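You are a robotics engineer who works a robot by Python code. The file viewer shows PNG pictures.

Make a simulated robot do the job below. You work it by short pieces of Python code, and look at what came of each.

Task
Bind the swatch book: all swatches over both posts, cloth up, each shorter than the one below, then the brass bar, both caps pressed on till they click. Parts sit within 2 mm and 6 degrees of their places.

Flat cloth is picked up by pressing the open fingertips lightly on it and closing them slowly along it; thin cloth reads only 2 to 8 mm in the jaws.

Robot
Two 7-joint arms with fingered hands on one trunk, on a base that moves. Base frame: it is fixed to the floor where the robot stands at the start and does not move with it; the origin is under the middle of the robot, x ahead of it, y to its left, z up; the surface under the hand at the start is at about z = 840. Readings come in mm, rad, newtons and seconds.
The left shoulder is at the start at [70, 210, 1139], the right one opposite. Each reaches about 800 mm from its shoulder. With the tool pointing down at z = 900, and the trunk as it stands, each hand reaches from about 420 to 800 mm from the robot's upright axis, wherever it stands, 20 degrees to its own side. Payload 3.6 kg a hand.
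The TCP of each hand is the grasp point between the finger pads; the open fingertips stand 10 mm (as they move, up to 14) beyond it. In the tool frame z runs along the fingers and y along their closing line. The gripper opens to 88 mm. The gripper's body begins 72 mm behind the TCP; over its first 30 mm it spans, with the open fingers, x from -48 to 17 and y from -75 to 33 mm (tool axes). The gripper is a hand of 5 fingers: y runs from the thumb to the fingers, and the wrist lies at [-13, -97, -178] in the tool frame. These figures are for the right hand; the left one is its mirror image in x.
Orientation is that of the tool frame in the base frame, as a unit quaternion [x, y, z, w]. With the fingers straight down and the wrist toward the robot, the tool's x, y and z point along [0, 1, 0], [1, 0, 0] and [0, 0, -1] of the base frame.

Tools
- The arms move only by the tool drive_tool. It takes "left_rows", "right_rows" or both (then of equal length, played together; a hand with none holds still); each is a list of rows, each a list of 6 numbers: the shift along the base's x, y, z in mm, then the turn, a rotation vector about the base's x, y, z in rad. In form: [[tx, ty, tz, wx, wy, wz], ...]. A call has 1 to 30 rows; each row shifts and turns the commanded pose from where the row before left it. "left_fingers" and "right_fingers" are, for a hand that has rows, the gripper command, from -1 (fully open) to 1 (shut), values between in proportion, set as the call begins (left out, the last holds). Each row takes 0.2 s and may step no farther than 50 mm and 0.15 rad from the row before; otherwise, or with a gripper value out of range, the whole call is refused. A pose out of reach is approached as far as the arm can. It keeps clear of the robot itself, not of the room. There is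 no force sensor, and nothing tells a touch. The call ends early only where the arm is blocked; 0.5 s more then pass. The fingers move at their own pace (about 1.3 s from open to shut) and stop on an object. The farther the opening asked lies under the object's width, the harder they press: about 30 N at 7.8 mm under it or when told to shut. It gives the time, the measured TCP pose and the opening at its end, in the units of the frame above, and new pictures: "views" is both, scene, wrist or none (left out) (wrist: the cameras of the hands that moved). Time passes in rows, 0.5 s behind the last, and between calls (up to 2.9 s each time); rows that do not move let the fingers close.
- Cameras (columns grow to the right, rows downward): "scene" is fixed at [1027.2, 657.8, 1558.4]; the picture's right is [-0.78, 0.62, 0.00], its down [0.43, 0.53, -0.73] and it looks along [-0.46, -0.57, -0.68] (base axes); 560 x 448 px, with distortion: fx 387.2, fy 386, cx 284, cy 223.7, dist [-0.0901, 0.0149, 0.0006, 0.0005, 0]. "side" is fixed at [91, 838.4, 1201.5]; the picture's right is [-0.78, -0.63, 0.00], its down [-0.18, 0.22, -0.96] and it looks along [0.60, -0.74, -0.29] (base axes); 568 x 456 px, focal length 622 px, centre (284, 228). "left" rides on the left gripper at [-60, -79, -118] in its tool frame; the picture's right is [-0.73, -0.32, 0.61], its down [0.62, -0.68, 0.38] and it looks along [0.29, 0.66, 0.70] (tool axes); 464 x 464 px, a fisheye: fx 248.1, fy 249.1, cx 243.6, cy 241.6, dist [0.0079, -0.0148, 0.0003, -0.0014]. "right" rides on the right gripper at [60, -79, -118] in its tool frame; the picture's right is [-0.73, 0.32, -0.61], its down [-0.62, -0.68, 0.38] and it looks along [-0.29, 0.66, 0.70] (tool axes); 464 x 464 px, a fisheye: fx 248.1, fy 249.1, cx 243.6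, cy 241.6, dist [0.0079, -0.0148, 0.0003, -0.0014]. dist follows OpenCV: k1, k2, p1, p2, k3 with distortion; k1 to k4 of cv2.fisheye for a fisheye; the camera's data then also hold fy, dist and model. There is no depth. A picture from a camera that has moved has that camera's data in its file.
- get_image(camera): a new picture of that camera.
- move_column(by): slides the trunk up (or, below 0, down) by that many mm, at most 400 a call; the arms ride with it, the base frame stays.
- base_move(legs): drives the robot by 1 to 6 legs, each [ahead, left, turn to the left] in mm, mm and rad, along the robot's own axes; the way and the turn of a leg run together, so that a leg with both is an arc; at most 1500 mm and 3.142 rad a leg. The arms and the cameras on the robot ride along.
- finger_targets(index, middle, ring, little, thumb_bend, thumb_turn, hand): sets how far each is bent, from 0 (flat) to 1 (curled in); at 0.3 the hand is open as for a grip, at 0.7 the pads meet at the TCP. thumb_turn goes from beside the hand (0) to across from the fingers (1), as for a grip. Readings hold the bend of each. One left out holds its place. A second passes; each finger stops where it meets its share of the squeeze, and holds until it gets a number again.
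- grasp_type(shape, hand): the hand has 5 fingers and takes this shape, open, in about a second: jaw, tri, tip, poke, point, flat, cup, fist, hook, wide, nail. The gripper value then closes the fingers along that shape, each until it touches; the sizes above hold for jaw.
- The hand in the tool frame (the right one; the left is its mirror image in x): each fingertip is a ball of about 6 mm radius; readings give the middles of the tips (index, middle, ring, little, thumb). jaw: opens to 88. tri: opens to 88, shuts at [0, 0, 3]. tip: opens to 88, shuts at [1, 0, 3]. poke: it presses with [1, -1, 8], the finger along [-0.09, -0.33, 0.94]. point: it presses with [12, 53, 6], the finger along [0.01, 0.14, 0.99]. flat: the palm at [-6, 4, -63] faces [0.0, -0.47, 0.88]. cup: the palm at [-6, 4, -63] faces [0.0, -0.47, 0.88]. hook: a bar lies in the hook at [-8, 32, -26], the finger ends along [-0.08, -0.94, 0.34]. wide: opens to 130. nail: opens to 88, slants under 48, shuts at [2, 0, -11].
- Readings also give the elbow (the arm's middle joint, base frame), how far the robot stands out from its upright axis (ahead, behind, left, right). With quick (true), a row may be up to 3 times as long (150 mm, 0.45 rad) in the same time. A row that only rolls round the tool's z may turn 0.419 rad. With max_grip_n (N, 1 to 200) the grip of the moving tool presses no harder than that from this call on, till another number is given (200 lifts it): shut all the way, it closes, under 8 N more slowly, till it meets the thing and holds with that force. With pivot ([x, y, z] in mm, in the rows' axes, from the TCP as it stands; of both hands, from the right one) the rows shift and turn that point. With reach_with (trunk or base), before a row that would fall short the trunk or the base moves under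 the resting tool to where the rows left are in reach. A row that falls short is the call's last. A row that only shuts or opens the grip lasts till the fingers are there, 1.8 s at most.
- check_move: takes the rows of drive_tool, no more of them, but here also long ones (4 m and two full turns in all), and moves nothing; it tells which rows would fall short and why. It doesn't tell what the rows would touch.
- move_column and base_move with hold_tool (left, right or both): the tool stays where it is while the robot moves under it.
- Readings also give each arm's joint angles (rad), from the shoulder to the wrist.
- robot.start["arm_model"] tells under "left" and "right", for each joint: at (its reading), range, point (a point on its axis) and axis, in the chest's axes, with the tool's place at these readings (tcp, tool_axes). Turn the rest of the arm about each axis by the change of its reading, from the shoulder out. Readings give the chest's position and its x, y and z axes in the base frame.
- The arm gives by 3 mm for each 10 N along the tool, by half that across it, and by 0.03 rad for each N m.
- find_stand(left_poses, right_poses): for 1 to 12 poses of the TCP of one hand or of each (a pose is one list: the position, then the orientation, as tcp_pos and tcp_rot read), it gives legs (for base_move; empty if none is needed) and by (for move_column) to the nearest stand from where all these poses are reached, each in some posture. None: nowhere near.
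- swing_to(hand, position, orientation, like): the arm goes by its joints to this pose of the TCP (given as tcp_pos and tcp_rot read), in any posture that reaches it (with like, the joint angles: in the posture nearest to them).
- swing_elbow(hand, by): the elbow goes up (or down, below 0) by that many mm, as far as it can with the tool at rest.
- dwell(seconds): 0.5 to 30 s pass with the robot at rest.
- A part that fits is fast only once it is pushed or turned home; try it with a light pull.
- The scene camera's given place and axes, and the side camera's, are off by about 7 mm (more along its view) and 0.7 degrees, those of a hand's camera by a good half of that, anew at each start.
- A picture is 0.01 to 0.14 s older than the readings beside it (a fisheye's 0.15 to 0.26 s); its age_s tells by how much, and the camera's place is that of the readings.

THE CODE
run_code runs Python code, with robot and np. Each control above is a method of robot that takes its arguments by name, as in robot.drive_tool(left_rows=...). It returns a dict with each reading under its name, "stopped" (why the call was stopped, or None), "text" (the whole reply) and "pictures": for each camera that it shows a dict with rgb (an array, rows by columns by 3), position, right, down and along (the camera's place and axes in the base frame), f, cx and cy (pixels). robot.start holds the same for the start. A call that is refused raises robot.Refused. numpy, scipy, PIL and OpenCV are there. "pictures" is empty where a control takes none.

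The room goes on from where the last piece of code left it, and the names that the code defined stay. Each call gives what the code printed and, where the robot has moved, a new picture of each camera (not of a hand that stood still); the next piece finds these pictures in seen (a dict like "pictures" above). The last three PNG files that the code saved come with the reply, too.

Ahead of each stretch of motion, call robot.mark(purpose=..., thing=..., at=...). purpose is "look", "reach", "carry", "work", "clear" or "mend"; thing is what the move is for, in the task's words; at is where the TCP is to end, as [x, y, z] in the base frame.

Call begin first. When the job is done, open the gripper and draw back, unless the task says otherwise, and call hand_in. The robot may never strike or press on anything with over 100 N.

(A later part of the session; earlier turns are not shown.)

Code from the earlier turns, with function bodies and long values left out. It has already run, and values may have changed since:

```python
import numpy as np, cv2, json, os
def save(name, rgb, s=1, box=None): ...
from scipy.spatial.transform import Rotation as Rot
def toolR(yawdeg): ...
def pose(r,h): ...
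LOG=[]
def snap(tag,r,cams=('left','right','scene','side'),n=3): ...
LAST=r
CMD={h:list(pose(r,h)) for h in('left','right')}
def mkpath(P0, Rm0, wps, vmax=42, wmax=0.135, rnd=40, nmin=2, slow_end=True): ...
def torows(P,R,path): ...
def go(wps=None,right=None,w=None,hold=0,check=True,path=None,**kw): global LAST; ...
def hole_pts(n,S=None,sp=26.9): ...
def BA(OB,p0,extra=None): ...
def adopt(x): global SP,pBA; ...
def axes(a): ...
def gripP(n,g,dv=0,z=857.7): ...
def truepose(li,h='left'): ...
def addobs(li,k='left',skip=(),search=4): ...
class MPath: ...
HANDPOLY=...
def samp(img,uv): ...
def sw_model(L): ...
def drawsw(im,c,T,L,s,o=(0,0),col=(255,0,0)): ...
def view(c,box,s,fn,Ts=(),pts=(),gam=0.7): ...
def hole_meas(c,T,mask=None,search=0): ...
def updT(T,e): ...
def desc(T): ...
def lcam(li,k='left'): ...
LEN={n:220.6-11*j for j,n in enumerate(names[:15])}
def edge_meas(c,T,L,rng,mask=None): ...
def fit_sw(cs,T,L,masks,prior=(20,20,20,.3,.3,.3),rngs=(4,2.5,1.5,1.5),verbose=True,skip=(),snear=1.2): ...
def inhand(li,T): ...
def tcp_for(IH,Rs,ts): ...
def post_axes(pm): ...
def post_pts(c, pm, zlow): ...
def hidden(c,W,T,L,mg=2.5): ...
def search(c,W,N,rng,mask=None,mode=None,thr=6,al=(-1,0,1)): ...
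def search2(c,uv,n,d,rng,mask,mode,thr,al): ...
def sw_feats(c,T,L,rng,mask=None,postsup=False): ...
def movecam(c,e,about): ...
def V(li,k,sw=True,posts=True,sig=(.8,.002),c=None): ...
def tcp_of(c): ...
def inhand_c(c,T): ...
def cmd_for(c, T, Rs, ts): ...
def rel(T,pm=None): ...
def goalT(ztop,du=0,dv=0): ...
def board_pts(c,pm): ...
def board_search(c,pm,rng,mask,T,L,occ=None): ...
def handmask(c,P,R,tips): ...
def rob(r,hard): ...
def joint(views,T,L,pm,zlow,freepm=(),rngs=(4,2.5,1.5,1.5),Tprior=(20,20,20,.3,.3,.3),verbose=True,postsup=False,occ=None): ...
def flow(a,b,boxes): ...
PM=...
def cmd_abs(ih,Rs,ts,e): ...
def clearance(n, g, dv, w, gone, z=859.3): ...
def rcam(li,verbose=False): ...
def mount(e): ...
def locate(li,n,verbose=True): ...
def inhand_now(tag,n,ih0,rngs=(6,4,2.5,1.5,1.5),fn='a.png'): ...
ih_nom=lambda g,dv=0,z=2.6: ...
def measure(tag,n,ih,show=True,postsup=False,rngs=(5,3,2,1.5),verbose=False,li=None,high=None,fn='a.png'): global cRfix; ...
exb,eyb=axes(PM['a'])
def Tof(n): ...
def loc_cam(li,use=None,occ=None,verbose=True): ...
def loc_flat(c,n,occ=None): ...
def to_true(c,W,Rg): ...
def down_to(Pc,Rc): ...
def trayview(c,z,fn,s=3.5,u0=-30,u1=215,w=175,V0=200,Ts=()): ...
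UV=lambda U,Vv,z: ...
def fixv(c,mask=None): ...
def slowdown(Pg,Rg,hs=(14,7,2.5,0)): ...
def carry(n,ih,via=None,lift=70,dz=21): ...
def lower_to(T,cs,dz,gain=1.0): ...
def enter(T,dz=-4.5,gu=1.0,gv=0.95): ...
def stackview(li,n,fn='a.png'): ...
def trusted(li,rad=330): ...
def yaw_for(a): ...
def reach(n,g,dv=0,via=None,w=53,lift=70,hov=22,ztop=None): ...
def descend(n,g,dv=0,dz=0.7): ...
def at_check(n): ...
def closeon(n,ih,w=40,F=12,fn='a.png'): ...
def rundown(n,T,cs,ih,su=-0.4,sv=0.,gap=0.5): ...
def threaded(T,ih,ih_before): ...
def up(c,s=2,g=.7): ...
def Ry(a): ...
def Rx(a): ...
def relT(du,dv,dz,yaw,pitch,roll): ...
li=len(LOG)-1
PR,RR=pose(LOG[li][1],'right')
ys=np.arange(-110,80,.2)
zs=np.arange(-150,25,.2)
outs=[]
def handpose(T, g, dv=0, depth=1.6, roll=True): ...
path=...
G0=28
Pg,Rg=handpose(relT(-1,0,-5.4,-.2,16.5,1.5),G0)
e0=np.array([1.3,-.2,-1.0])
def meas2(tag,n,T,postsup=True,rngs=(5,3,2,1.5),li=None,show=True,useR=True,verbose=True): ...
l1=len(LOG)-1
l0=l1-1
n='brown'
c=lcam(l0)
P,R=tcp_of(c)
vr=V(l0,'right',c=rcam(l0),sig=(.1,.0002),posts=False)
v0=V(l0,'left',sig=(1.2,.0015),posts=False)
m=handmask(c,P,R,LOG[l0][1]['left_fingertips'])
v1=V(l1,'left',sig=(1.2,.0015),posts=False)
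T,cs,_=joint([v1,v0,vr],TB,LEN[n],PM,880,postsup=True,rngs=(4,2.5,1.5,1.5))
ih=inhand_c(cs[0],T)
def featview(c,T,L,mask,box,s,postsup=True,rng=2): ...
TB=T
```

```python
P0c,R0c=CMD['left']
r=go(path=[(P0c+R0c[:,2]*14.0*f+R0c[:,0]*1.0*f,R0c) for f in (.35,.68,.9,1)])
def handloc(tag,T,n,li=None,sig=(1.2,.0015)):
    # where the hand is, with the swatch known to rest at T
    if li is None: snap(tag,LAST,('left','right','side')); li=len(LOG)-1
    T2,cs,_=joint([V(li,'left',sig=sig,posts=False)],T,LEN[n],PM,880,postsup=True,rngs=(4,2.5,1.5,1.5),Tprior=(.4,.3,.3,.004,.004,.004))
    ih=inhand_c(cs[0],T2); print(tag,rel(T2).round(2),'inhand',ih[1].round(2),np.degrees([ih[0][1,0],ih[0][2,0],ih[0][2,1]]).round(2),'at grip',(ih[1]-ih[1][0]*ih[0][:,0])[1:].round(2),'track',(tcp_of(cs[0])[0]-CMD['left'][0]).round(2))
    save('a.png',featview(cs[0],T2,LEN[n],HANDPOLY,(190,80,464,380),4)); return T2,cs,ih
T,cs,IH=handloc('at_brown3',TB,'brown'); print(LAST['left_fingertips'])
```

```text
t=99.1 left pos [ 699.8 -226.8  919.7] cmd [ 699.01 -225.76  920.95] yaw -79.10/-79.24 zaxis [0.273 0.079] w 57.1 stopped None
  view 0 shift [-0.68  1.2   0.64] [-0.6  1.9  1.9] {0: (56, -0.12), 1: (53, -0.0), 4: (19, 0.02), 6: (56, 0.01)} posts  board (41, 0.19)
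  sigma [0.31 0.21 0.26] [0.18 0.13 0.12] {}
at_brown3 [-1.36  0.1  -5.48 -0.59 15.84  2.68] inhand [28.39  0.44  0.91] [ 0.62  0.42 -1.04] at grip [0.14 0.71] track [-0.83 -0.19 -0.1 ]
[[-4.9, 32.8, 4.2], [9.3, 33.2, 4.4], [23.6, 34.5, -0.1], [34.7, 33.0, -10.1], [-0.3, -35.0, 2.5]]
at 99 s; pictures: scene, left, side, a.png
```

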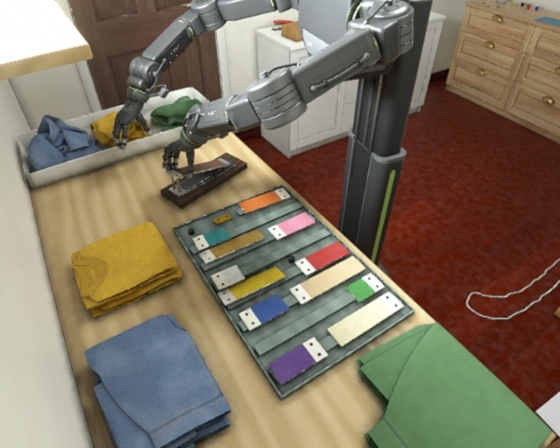

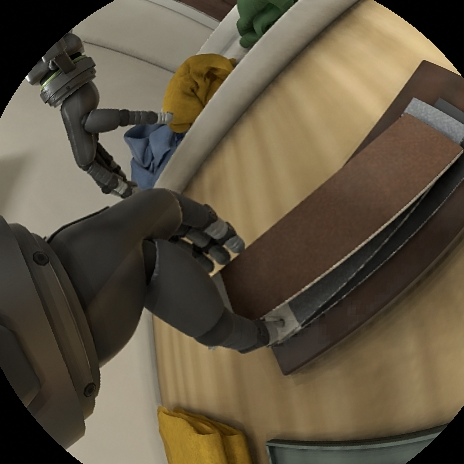

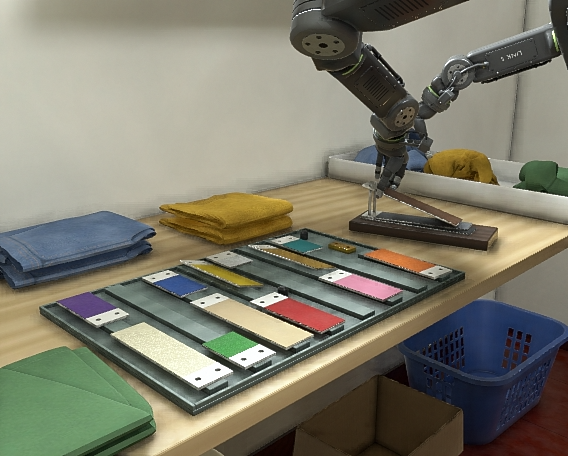

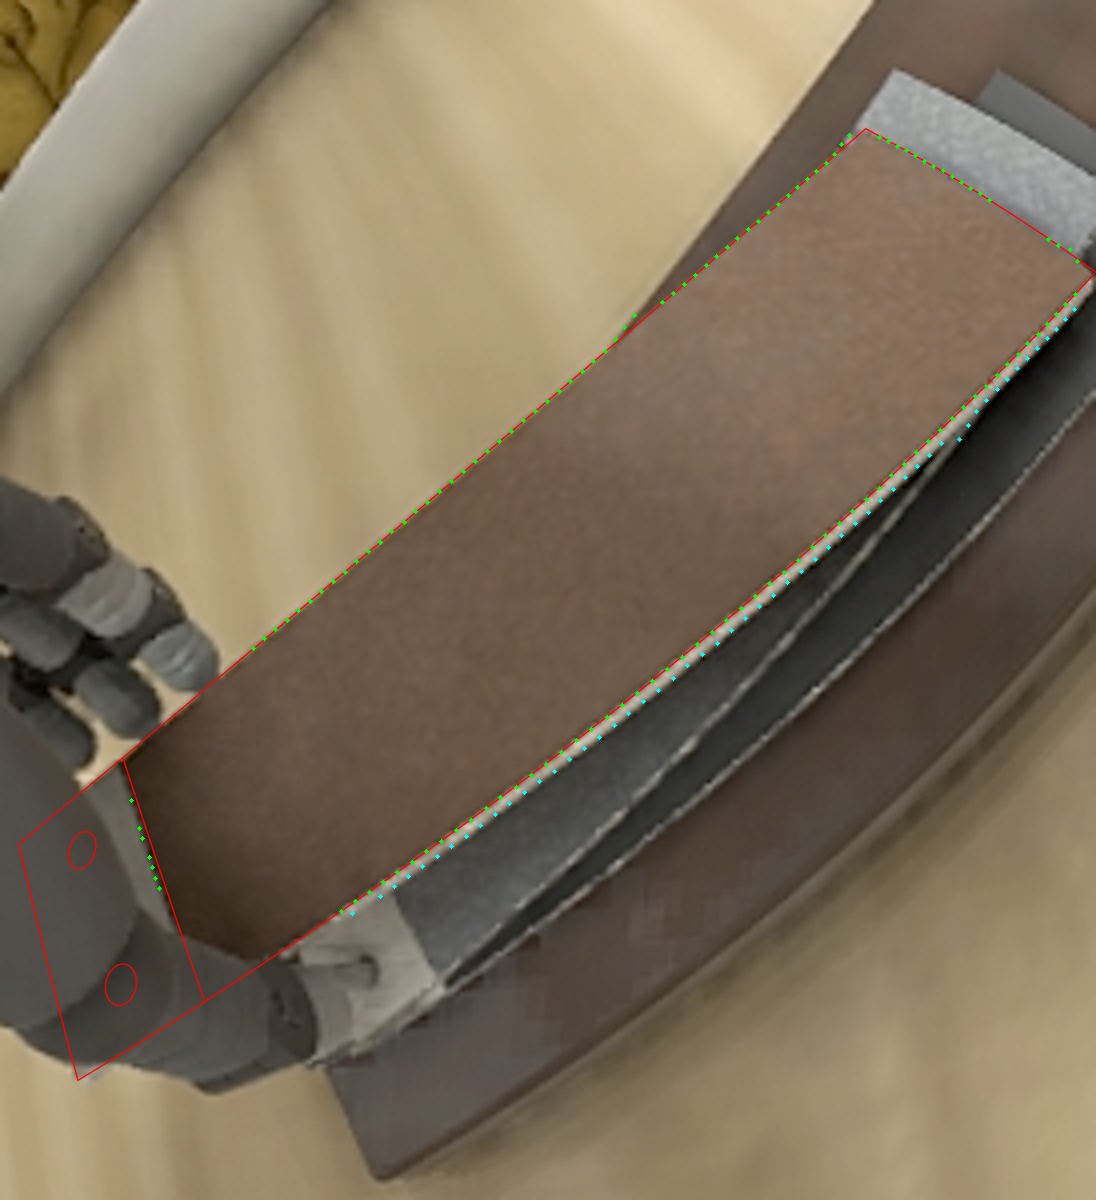

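```python
P0c,R0c=CMD['left']
r=go(path=[(P0c-R0c[:,2]*1.1,R0c)],w=40,hold=3,max_grip_n=12)
T,cs,IH=meas2('grip_brown3','brown',T,useR=False); print(LAST['left_fingertips'],LAST['left_gripper_width'])
save('b.png',featview(cs[0],T,LEN['brown'],HANDPOLY,(190,80,464,380),4))
```

```text
t=100.5 left pos [ 697.4 -226.9  920.6] cmd [ 698.71 -225.85  922.  ] yaw -79.22/-79.24 zaxis [0.273 0.079] w 42.3 stopped None
  view 0 shift [-1.01  1.52  1.67] [-0.2  0.7  0.2] {0: (56, -0.19), 1: (54, 0.0), 3: (3, 0.01), 4: (21, 0.09), 6: (57, 0.15)} posts  board (45, 0.05)
  sigma [0.52 0.43 0.7 ] [0.21 0.27 0.22] {}
grip_brown3 rel [-3.37  1.37 -2.53 -0.58 15.02  3.9 ] | track uvz [-1.51  0.59  0.65] [1.5 2.6 2.1] | inhand [27.72 -0.34 -0.41] [ 0.49  1.34 -2.28] at grip y,z [-0.57 -1.06]
[[-4.8, 26.7, 2.5], [9.4, 27.6, 3.2], [22.9, 27.1, -0.1], [36.4, 22.8, -10.3], [-0.5, -29.3, 2.6]] 42.3
at 100 s; pictures: scene, left, side, a.png, b.png
```

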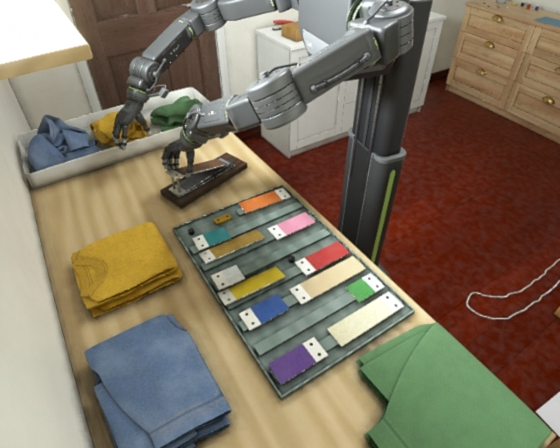

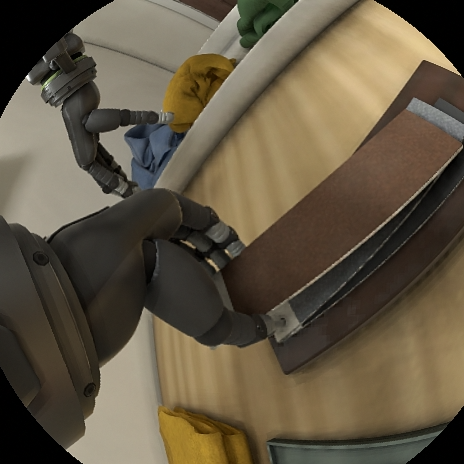

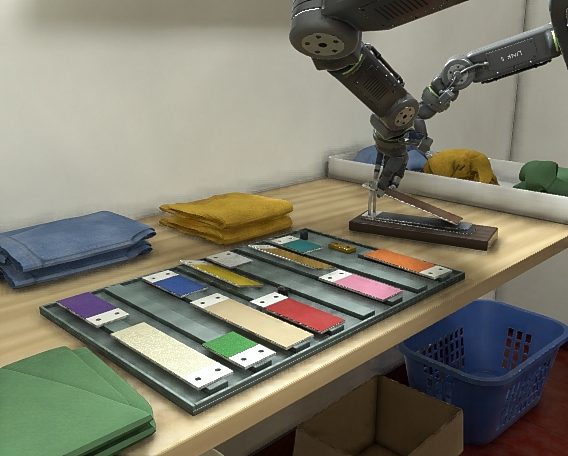

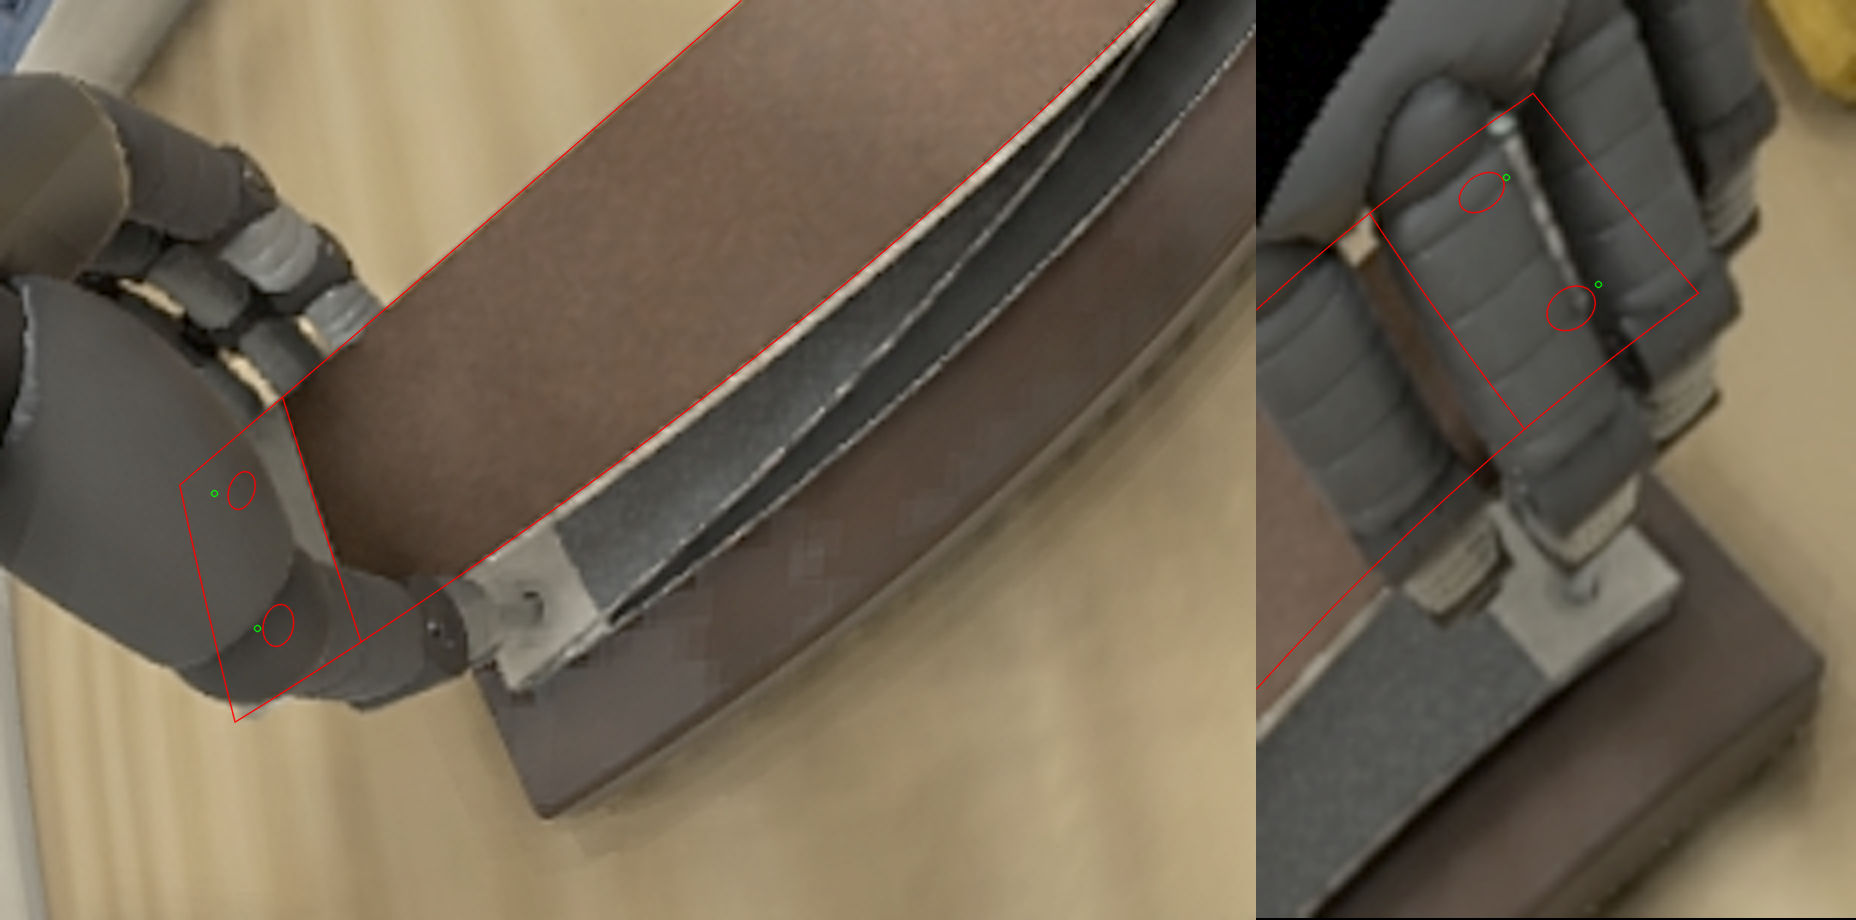

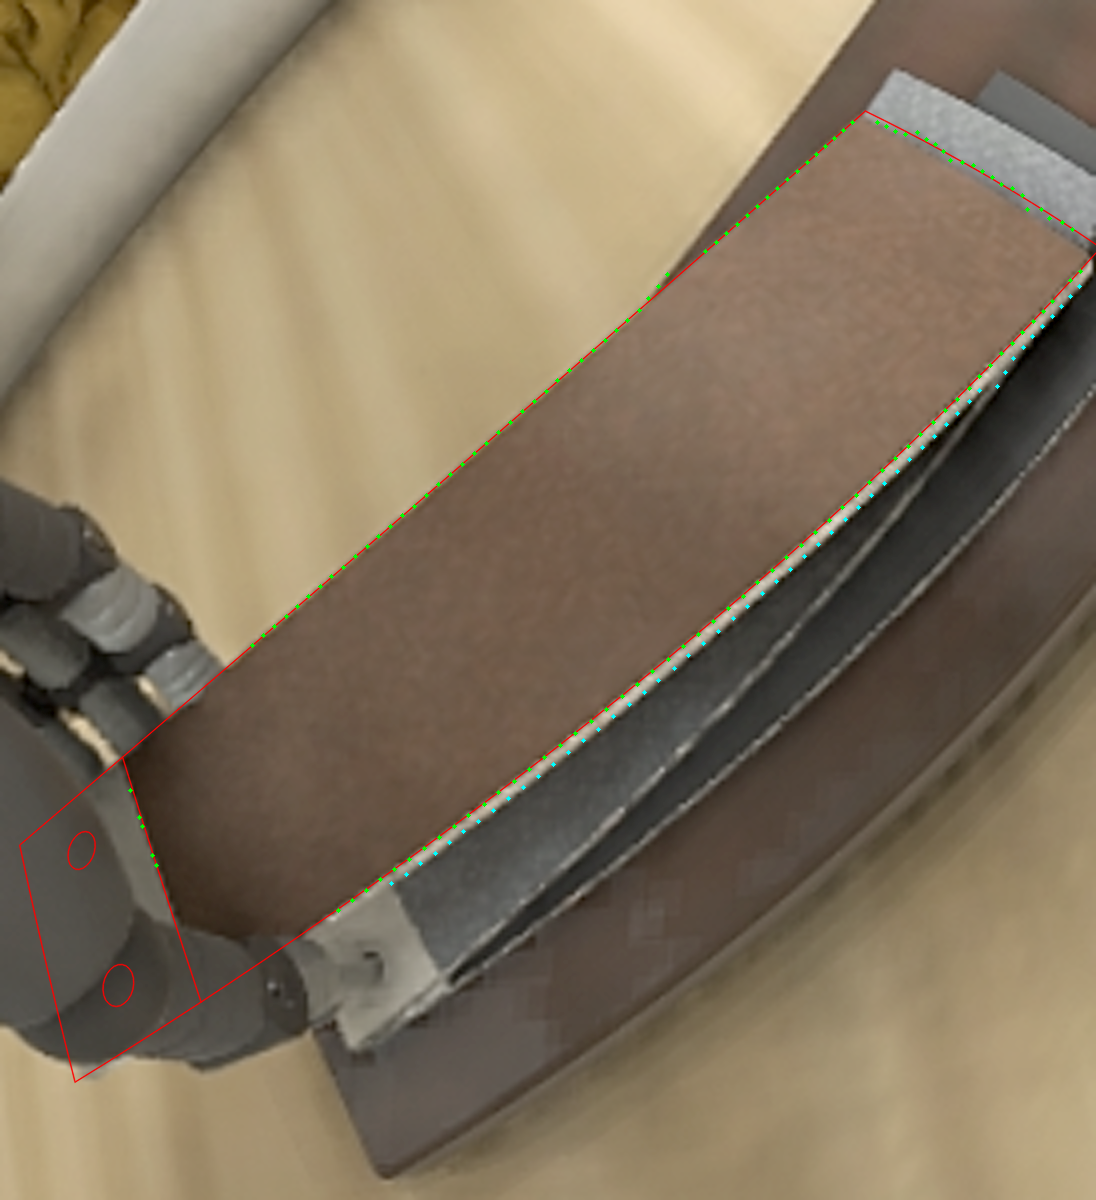

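```python
def pivot_path(piv_tool,Rg,shift,fs):
    P0c,R0c=CMD['left']; C=P0c+R0c@piv_tool; w=Rot.from_matrix(Rg@R0c.T).as_rotvec(); out=[]
    for f,s in fs:
        R=Rot.from_rotvec(w*f).as_matrix()@R0c; out.append((C+np.array(shift)*s-R@piv_tool,R))
    return out
r=go(path=pivot_path(np.array([28.6,0.2,2.6]),toolR(-79.46),[-.5*exb[0],-.5*exb[1],-3.],[(.1,0),(.25,.05),(.42,.3),(.56,.7),(.62,1)]))
snap('unjam1',LAST,('left','right','side')); li=len(LOG)-1
save('a.png',np.concatenate([view(lcam(li),(190,80,464,380),3,None),view(rcam(li),(0,80,100,230),6,None)],1)); save('b.png',view(lcam(li,'side'),(345,160,510,252),8,None))
print(LAST['left_fingertips'],LAST['left_gripper_width'])
```

```text
t=102.2 left pos [ 697.3 -225.7  922.9] cmd [ 697.68 -226.08  924.09] yaw -79.27/-79.42 zaxis [0.105 0.032] w 42.3 stopped None
[[-5.3, 26.9, 3.3], [9.2, 26.1, 2.7], [23.1, 26.8, 0.1], [35.9, 22.7, -10.3], [-0.2, -29.4, 1.9]] 42.3
at 102 s; pictures: scene, left, side, a.png, b.png
```

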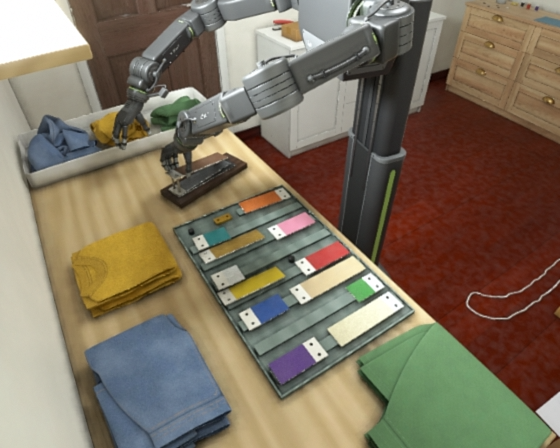

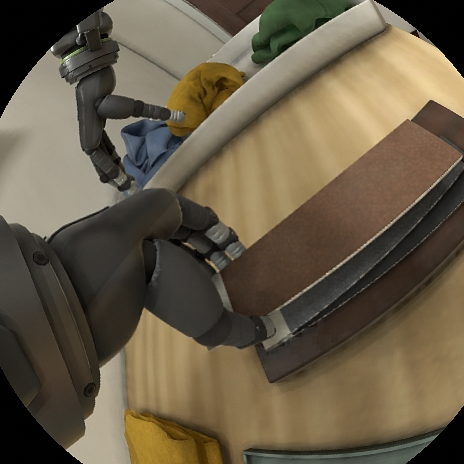

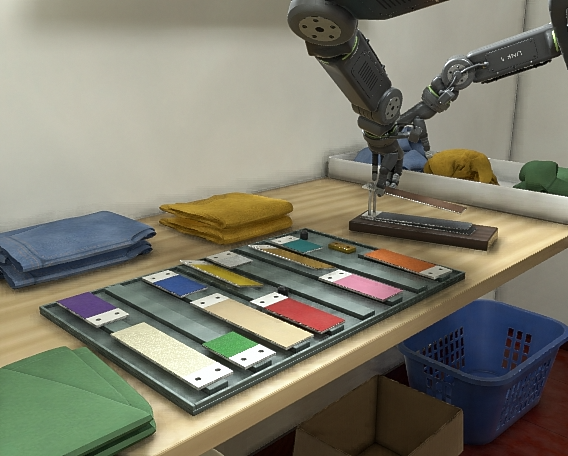

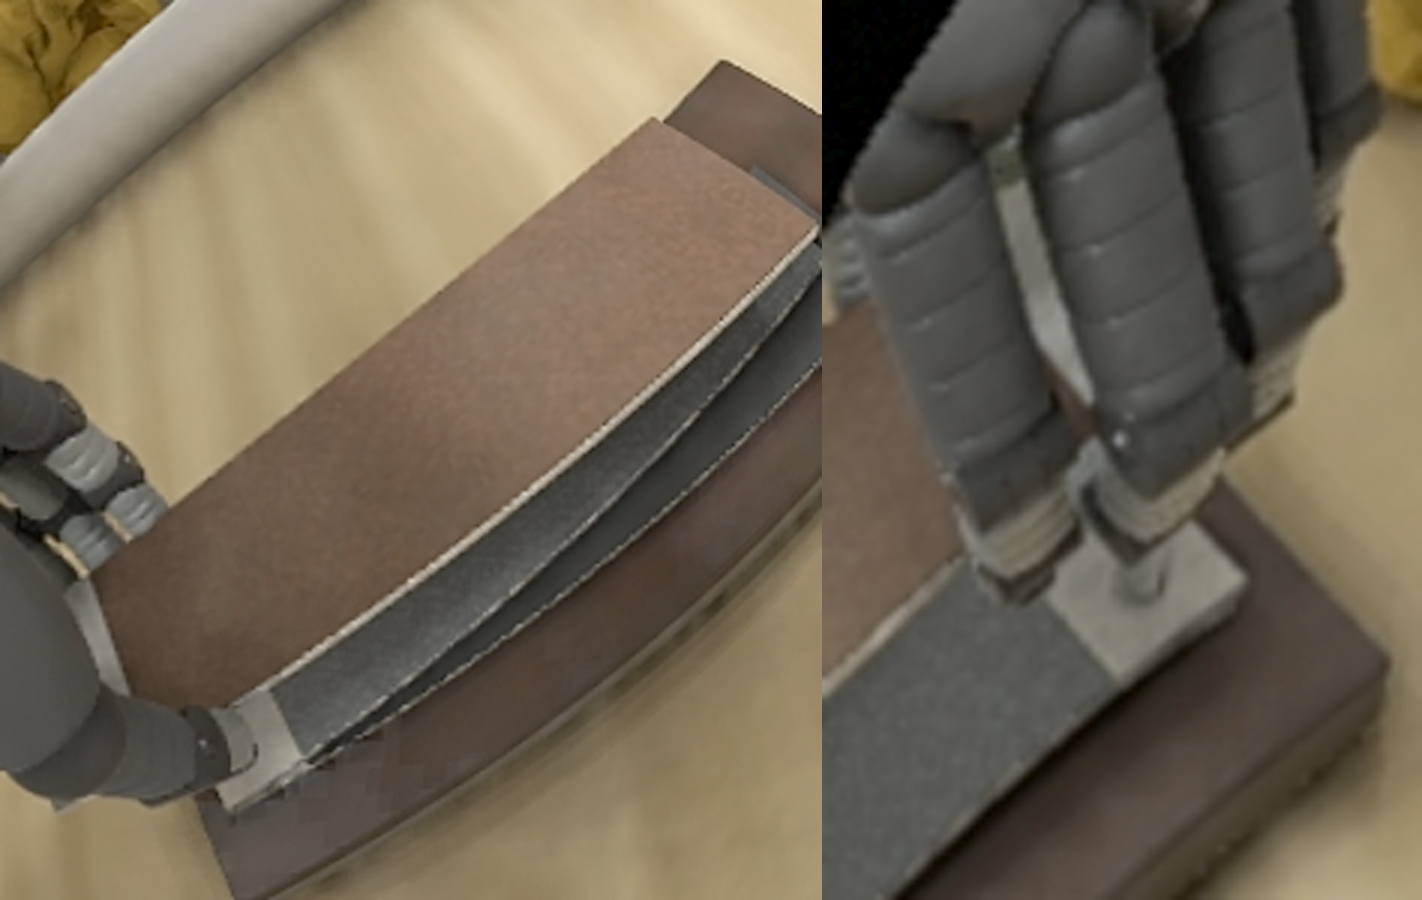

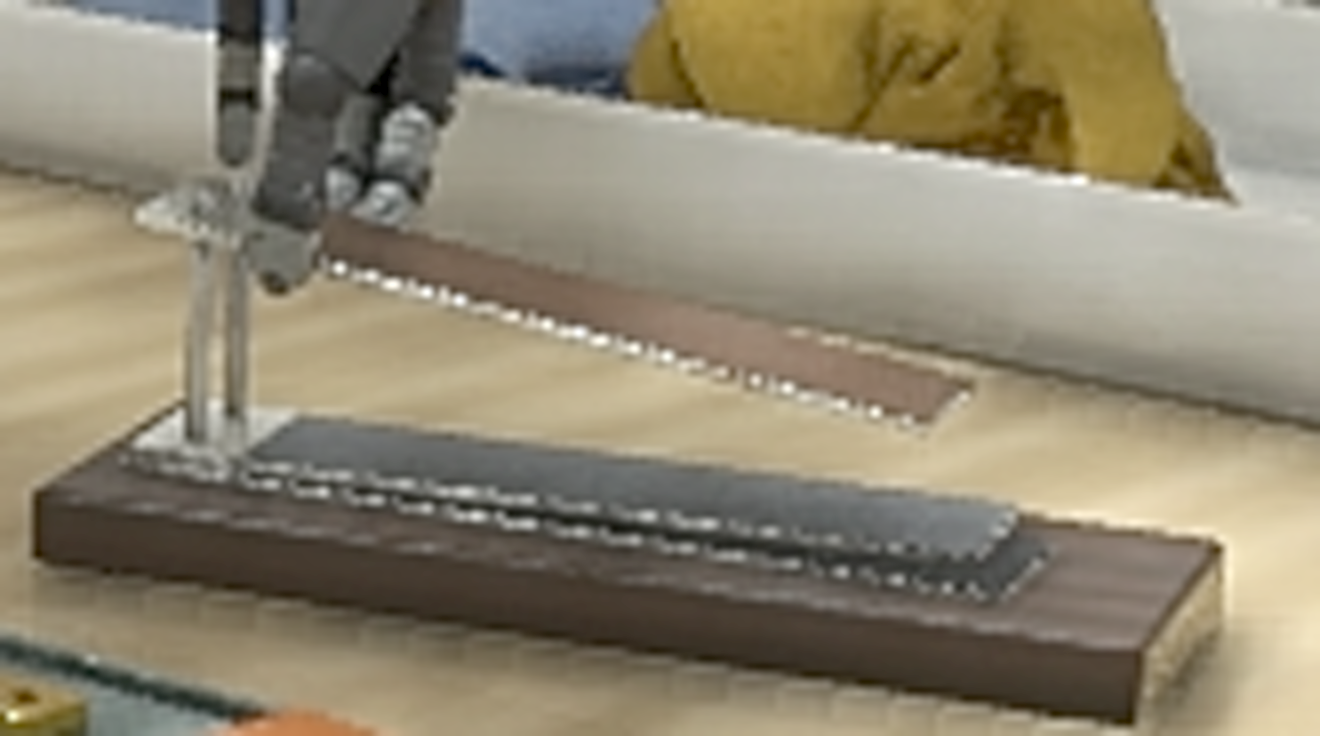

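```python
li=len(LOG)-1
T,cs,IH=meas2('unjam1','brown',relT(-.3,0,-8,-.5,5.5,3),li=li,rngs=(4,2.5,1.5,1.5))
save('b.png',featview(cs[0],T,LEN['brown'],HANDPOLY,(190,80,464,380),4))
```

```text
view 0 shift [ 1.13  0.54 -0.5 ] [-0.7  0.2  1.3] {0: (57, -0.03), 1: (55, 0.02), 4: (22, -0.02), 6: (57, 0.12)} posts  board (33, 0.18)
  view 1 shift [ 0.01 -0.02 -0.01] [-0. -0.  0.] {1: (6, 0.18), 7: (6, 0.26)} posts  board 
  sigma [0.7  0.28 0.38] [0.4  0.28 0.21] {}
unjam1 rel [-0.4   0.77 -7.29  0.2   8.23  1.97] | track uvz [ 1.04 -0.52 -1.49] [2.  1.2 4.8] | inhand [28.16 -0.71 -0.45] [ 0.01 -2.01 -1.31] at grip y,z [-0.72  0.54]
at 102 s; pictures: a.png, b.png
```

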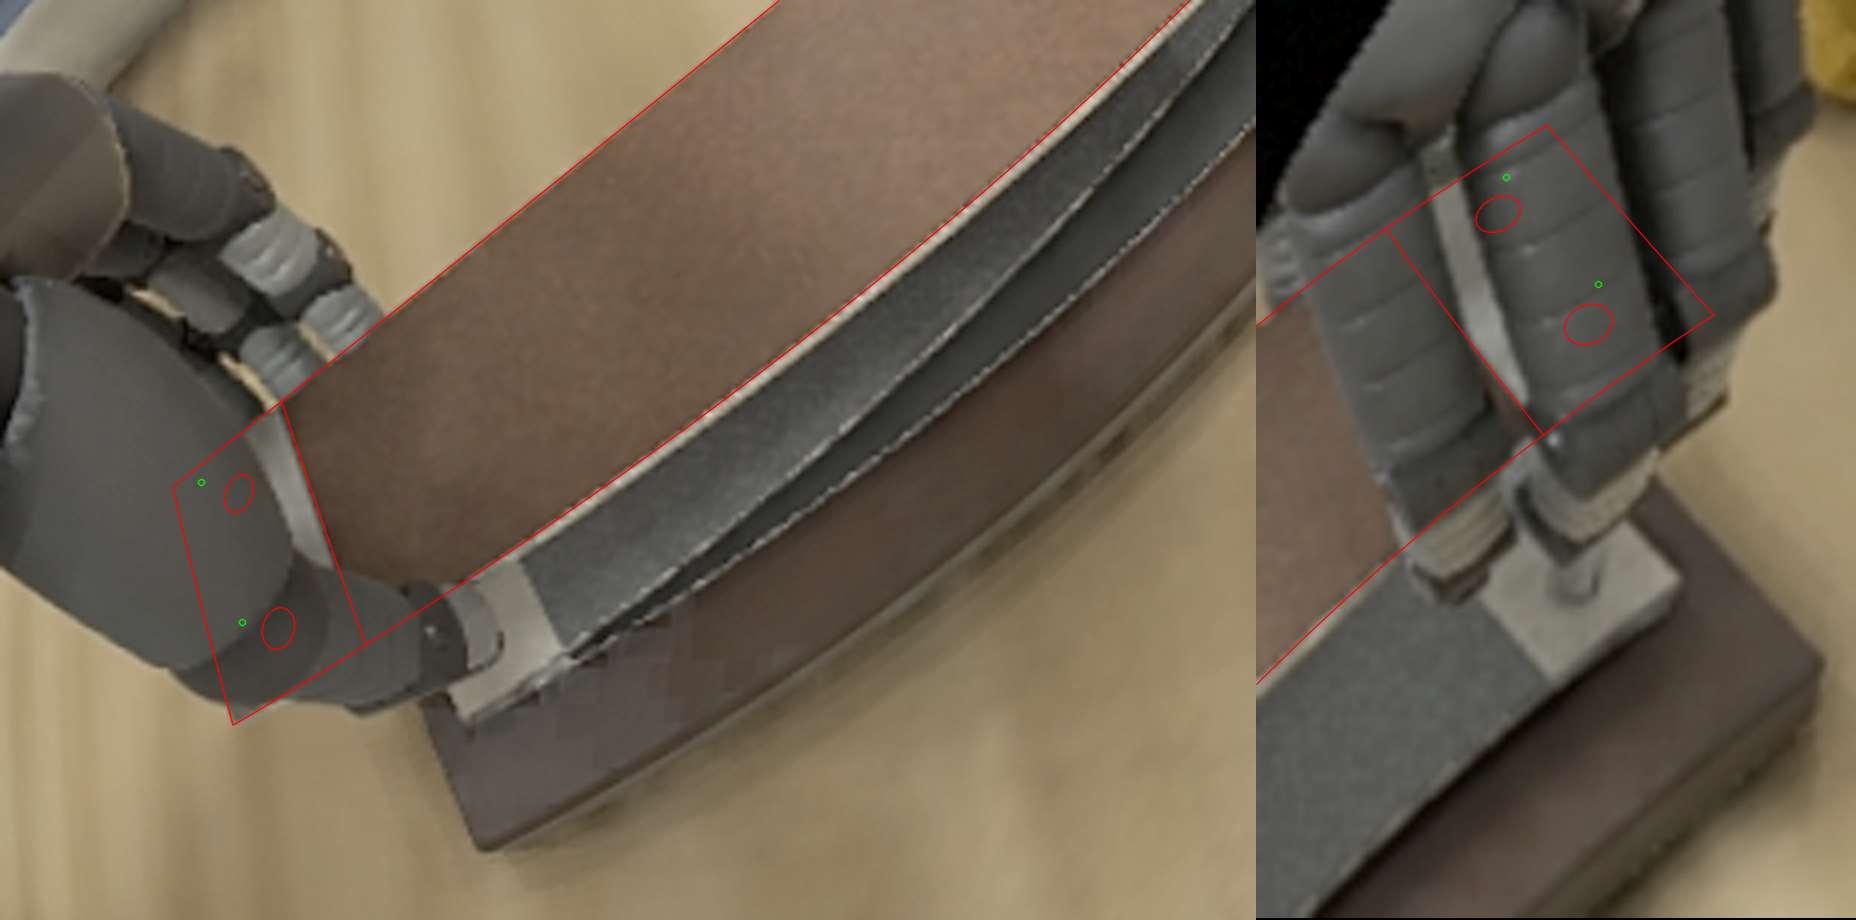

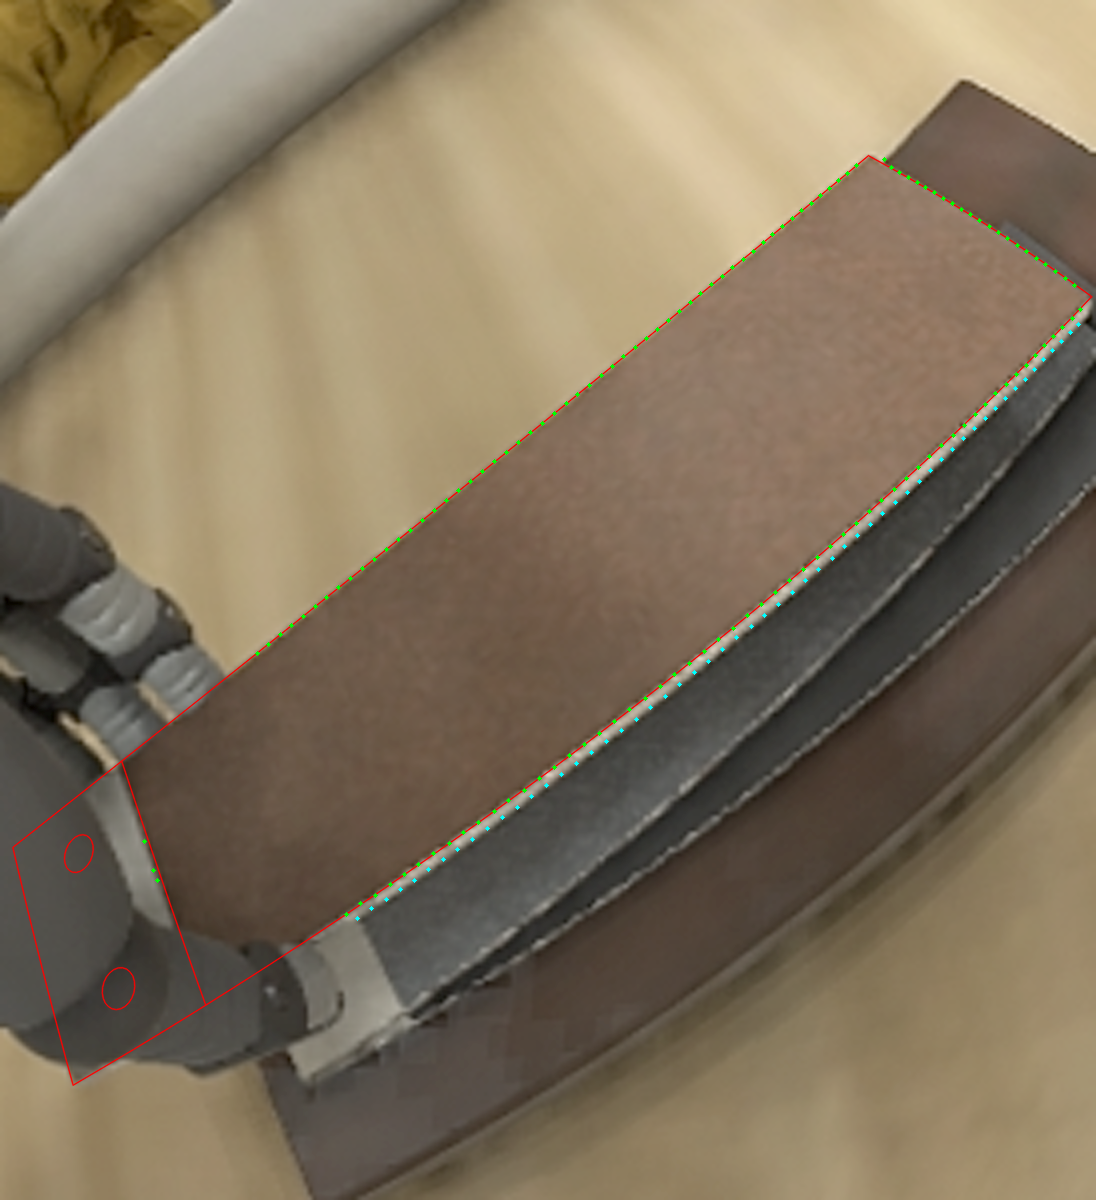

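```python
r=go(path=pivot_path(np.array([28.4,-.5,1.5]),toolR(-79.6),-.7*exb-[0,0,22.],[(.25,.05),(.55,.17),(.8,.37),(.95,.62),(1,.85),(1,1)]))
T,cs,IH=meas2('unjam2','brown',relT(0,0,-29,0,2.5,1.5),rngs=(6,4,2.5,1.5,1.5))
li=len(LOG)-1; save('b.png',view(lcam(li,'side'),(345,160,510,252),8,None)); print(LAST['left_fingertips'],LAST['left_gripper_width'])
```

```text
t=103.8 left pos [ 699.  -227.4  907. ] cmd [ 696.97 -226.14  905.2 ] yaw -79.56/-79.60 zaxis [-0.002 -0.004] w 42.3 stopped None
  view 0 shift [0.44 0.71 0.59] [-0.2  0.5  0.4] {0: (57, -0.08), 1: (56, 0.01), 3: (6, -0.13), 4: (22, -0.03), 6: (58, 0.12)} posts  board (33, 0.06)
  view 1 shift [-0.  0.  0.] [ 0.  0. -0.] {1: (7, -0.06), 7: (7, -0.09)} posts  board 
  sigma [0.35 0.28 0.38] [0.19 0.2  0.15] {}
unjam2 rel [  0.4    0.99 -26.87  -0.28   2.9    1.83] | track uvz [1.74 0.02 0.27] [-2.9  2.3  1.4] | inhand [28.75 -0.46 -1.13] [ 0.23 -3.06 -1.97] at grip y,z [-0.58  0.4 ]
[[-5.3, 26.9, 3.3], [10.2, 26.9, 3.2], [23.1, 26.8, 0.1], [35.9, 22.7, -10.3], [-0.2, -29.4, 1.9]] 42.3
at 104 s; pictures: scene, left, side, a.png, b.png
```

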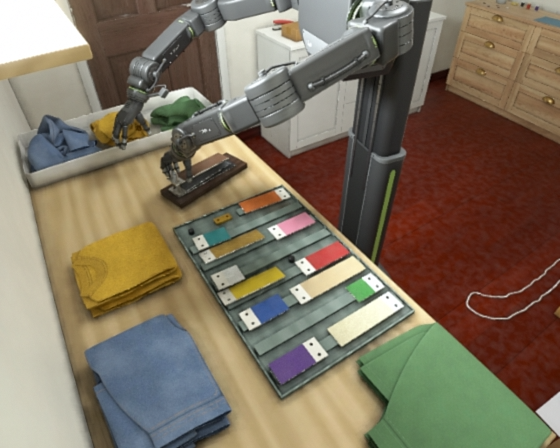

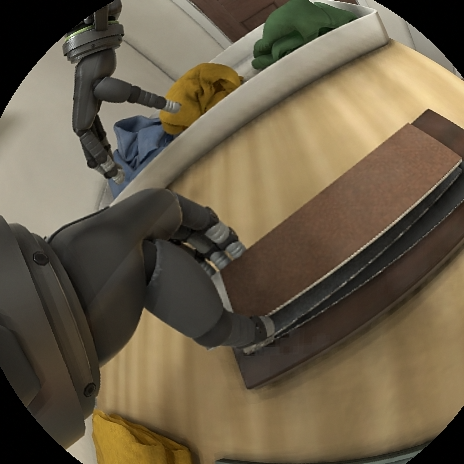

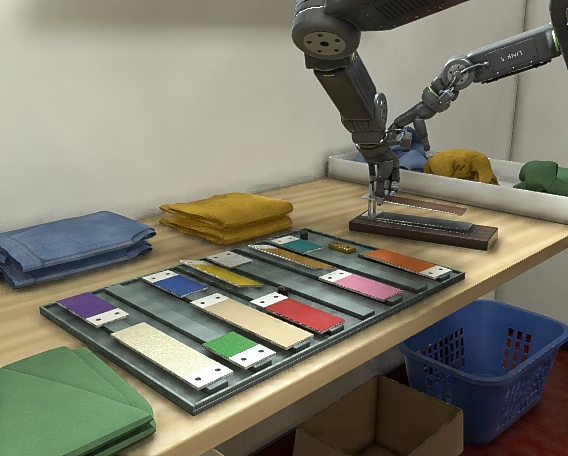

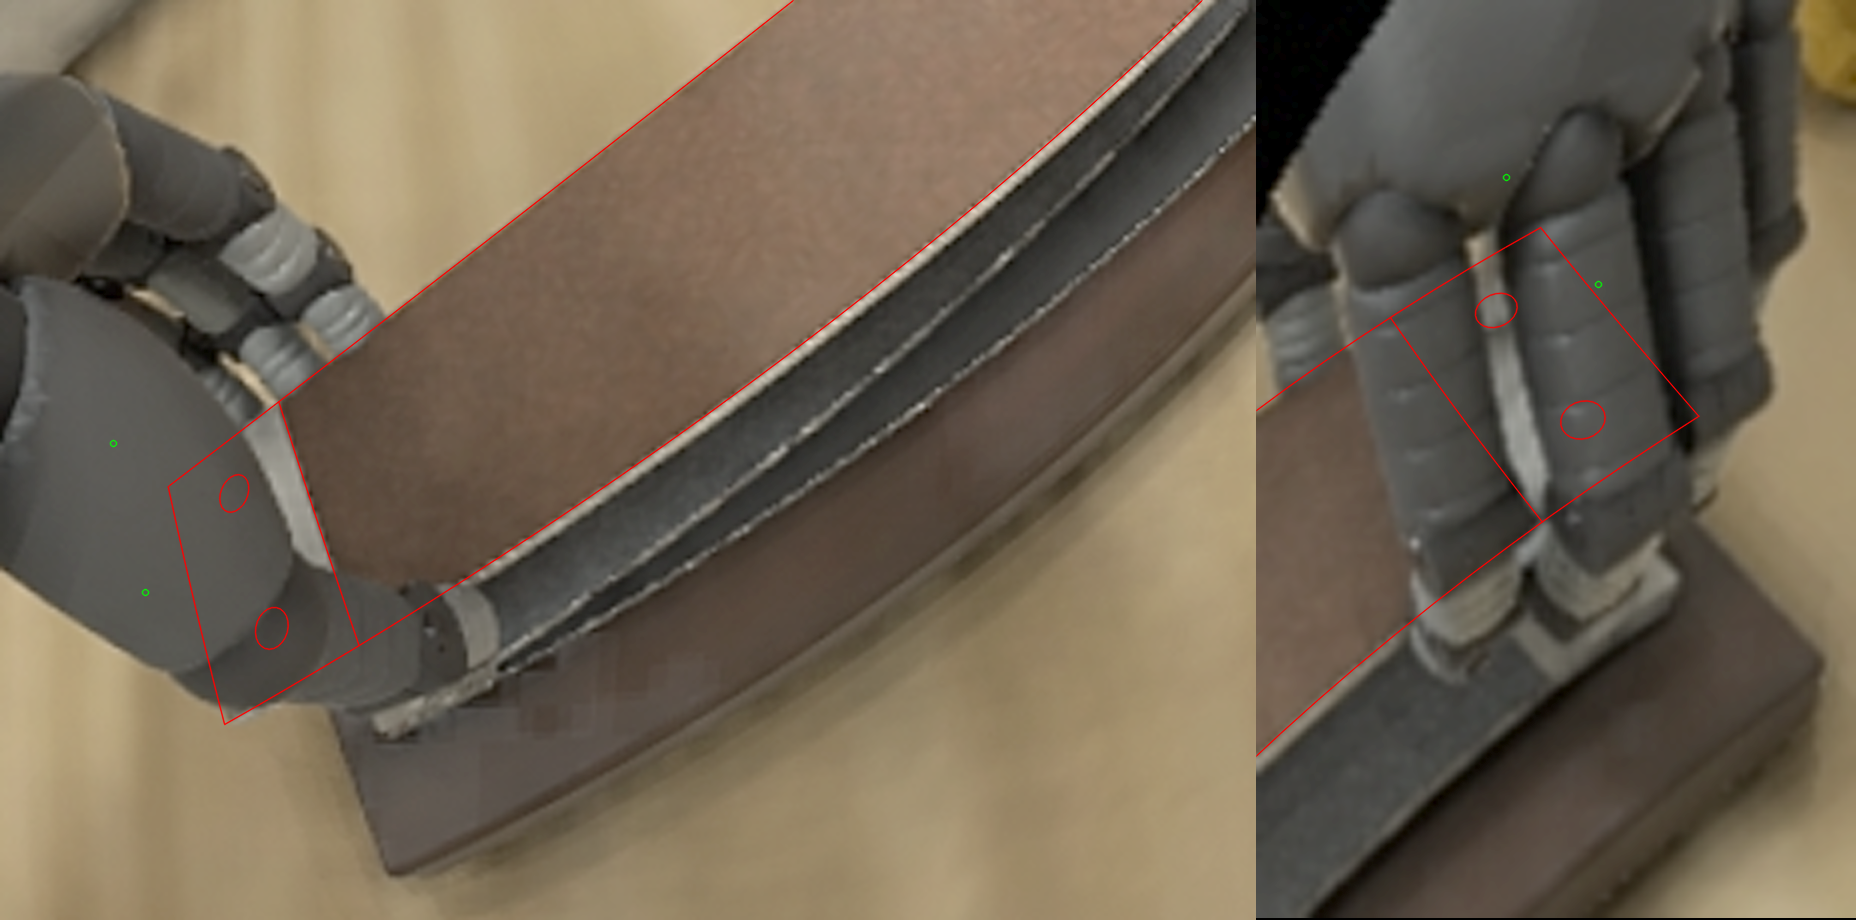

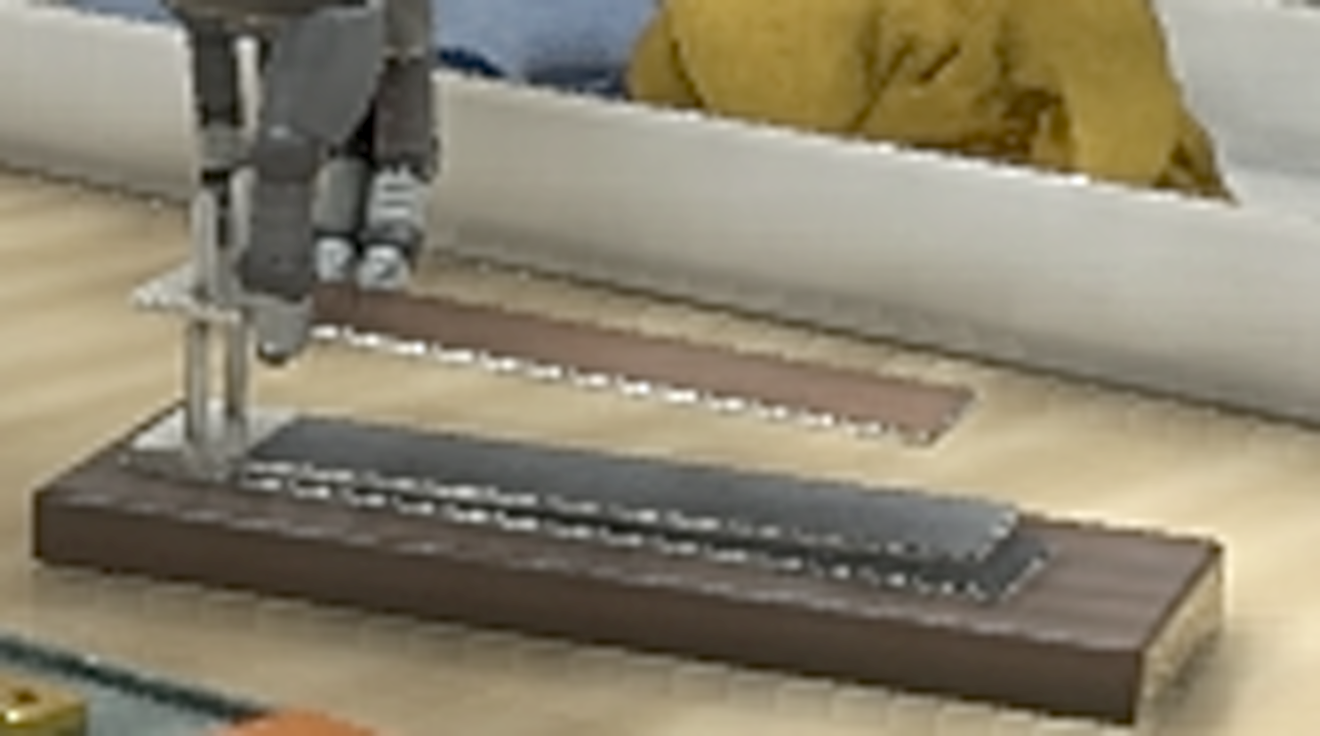

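```python
P0c,R0c=CMD['left']
r=go([(P0c-.2*exb-.2*eyb-[0,0,24.5],R0c)],vmax=10)
T,cs,IH=meas2('down_brown2','brown',relT(0,0,-51,0,2.8,1.5),rngs=(4,2.5,1.5,1.5))
li=len(LOG)-1; save('b.png',view(lcam(li,'side'),(345,160,510,252),8,None)); print(LAST['left_fingertips'],LAST['left_gripper_width'])
```

```text
t=105.1 left pos [ 699.6 -226.7  881.6] cmd [ 696.81 -226.38  880.7 ] yaw -79.56/-79.60 zaxis [-0.     0.002] w 42.3 stopped None
  view 0 shift [ 0.02 -1.14 -0.55] [-0.2 -0.8  0.1] {0: (53, 0.09), 1: (54, 0.02), 3: (3, 0.09), 4: (22, -0.01), 6: (58, 0.09)} posts  board (64, 0.04)
  view 1 shift [ 0.   -0.02 -0.01] [-0. -0.  0.] {0: (1, -0.15), 1: (10, -1.05), 7: (10, 0.66)} posts  board 
  sigma [0.41 0.27 0.37] [0.21 0.22 0.16] {}
down_brown2 rel [  0.18  -0.02 -51.12   0.37   2.99   1.17] | track uvz [ 2.7  -1.48  0.07] [-2.3 -0.1  0.6] | inhand [27.76 -1.17 -1.52] [-0.47 -3.01 -1.3 ] at grip y,z [-0.95 -0.06]
[[-5.3, 26.9, 3.3], [8.5, 26.7, 3.3], [23.1, 26.8, 0.1], [35.9, 22.7, -10.3], [-0.2, -29.4, 1.9]] 42.3
at 105 s; pictures: scene, left, side, a.png, b.png
```

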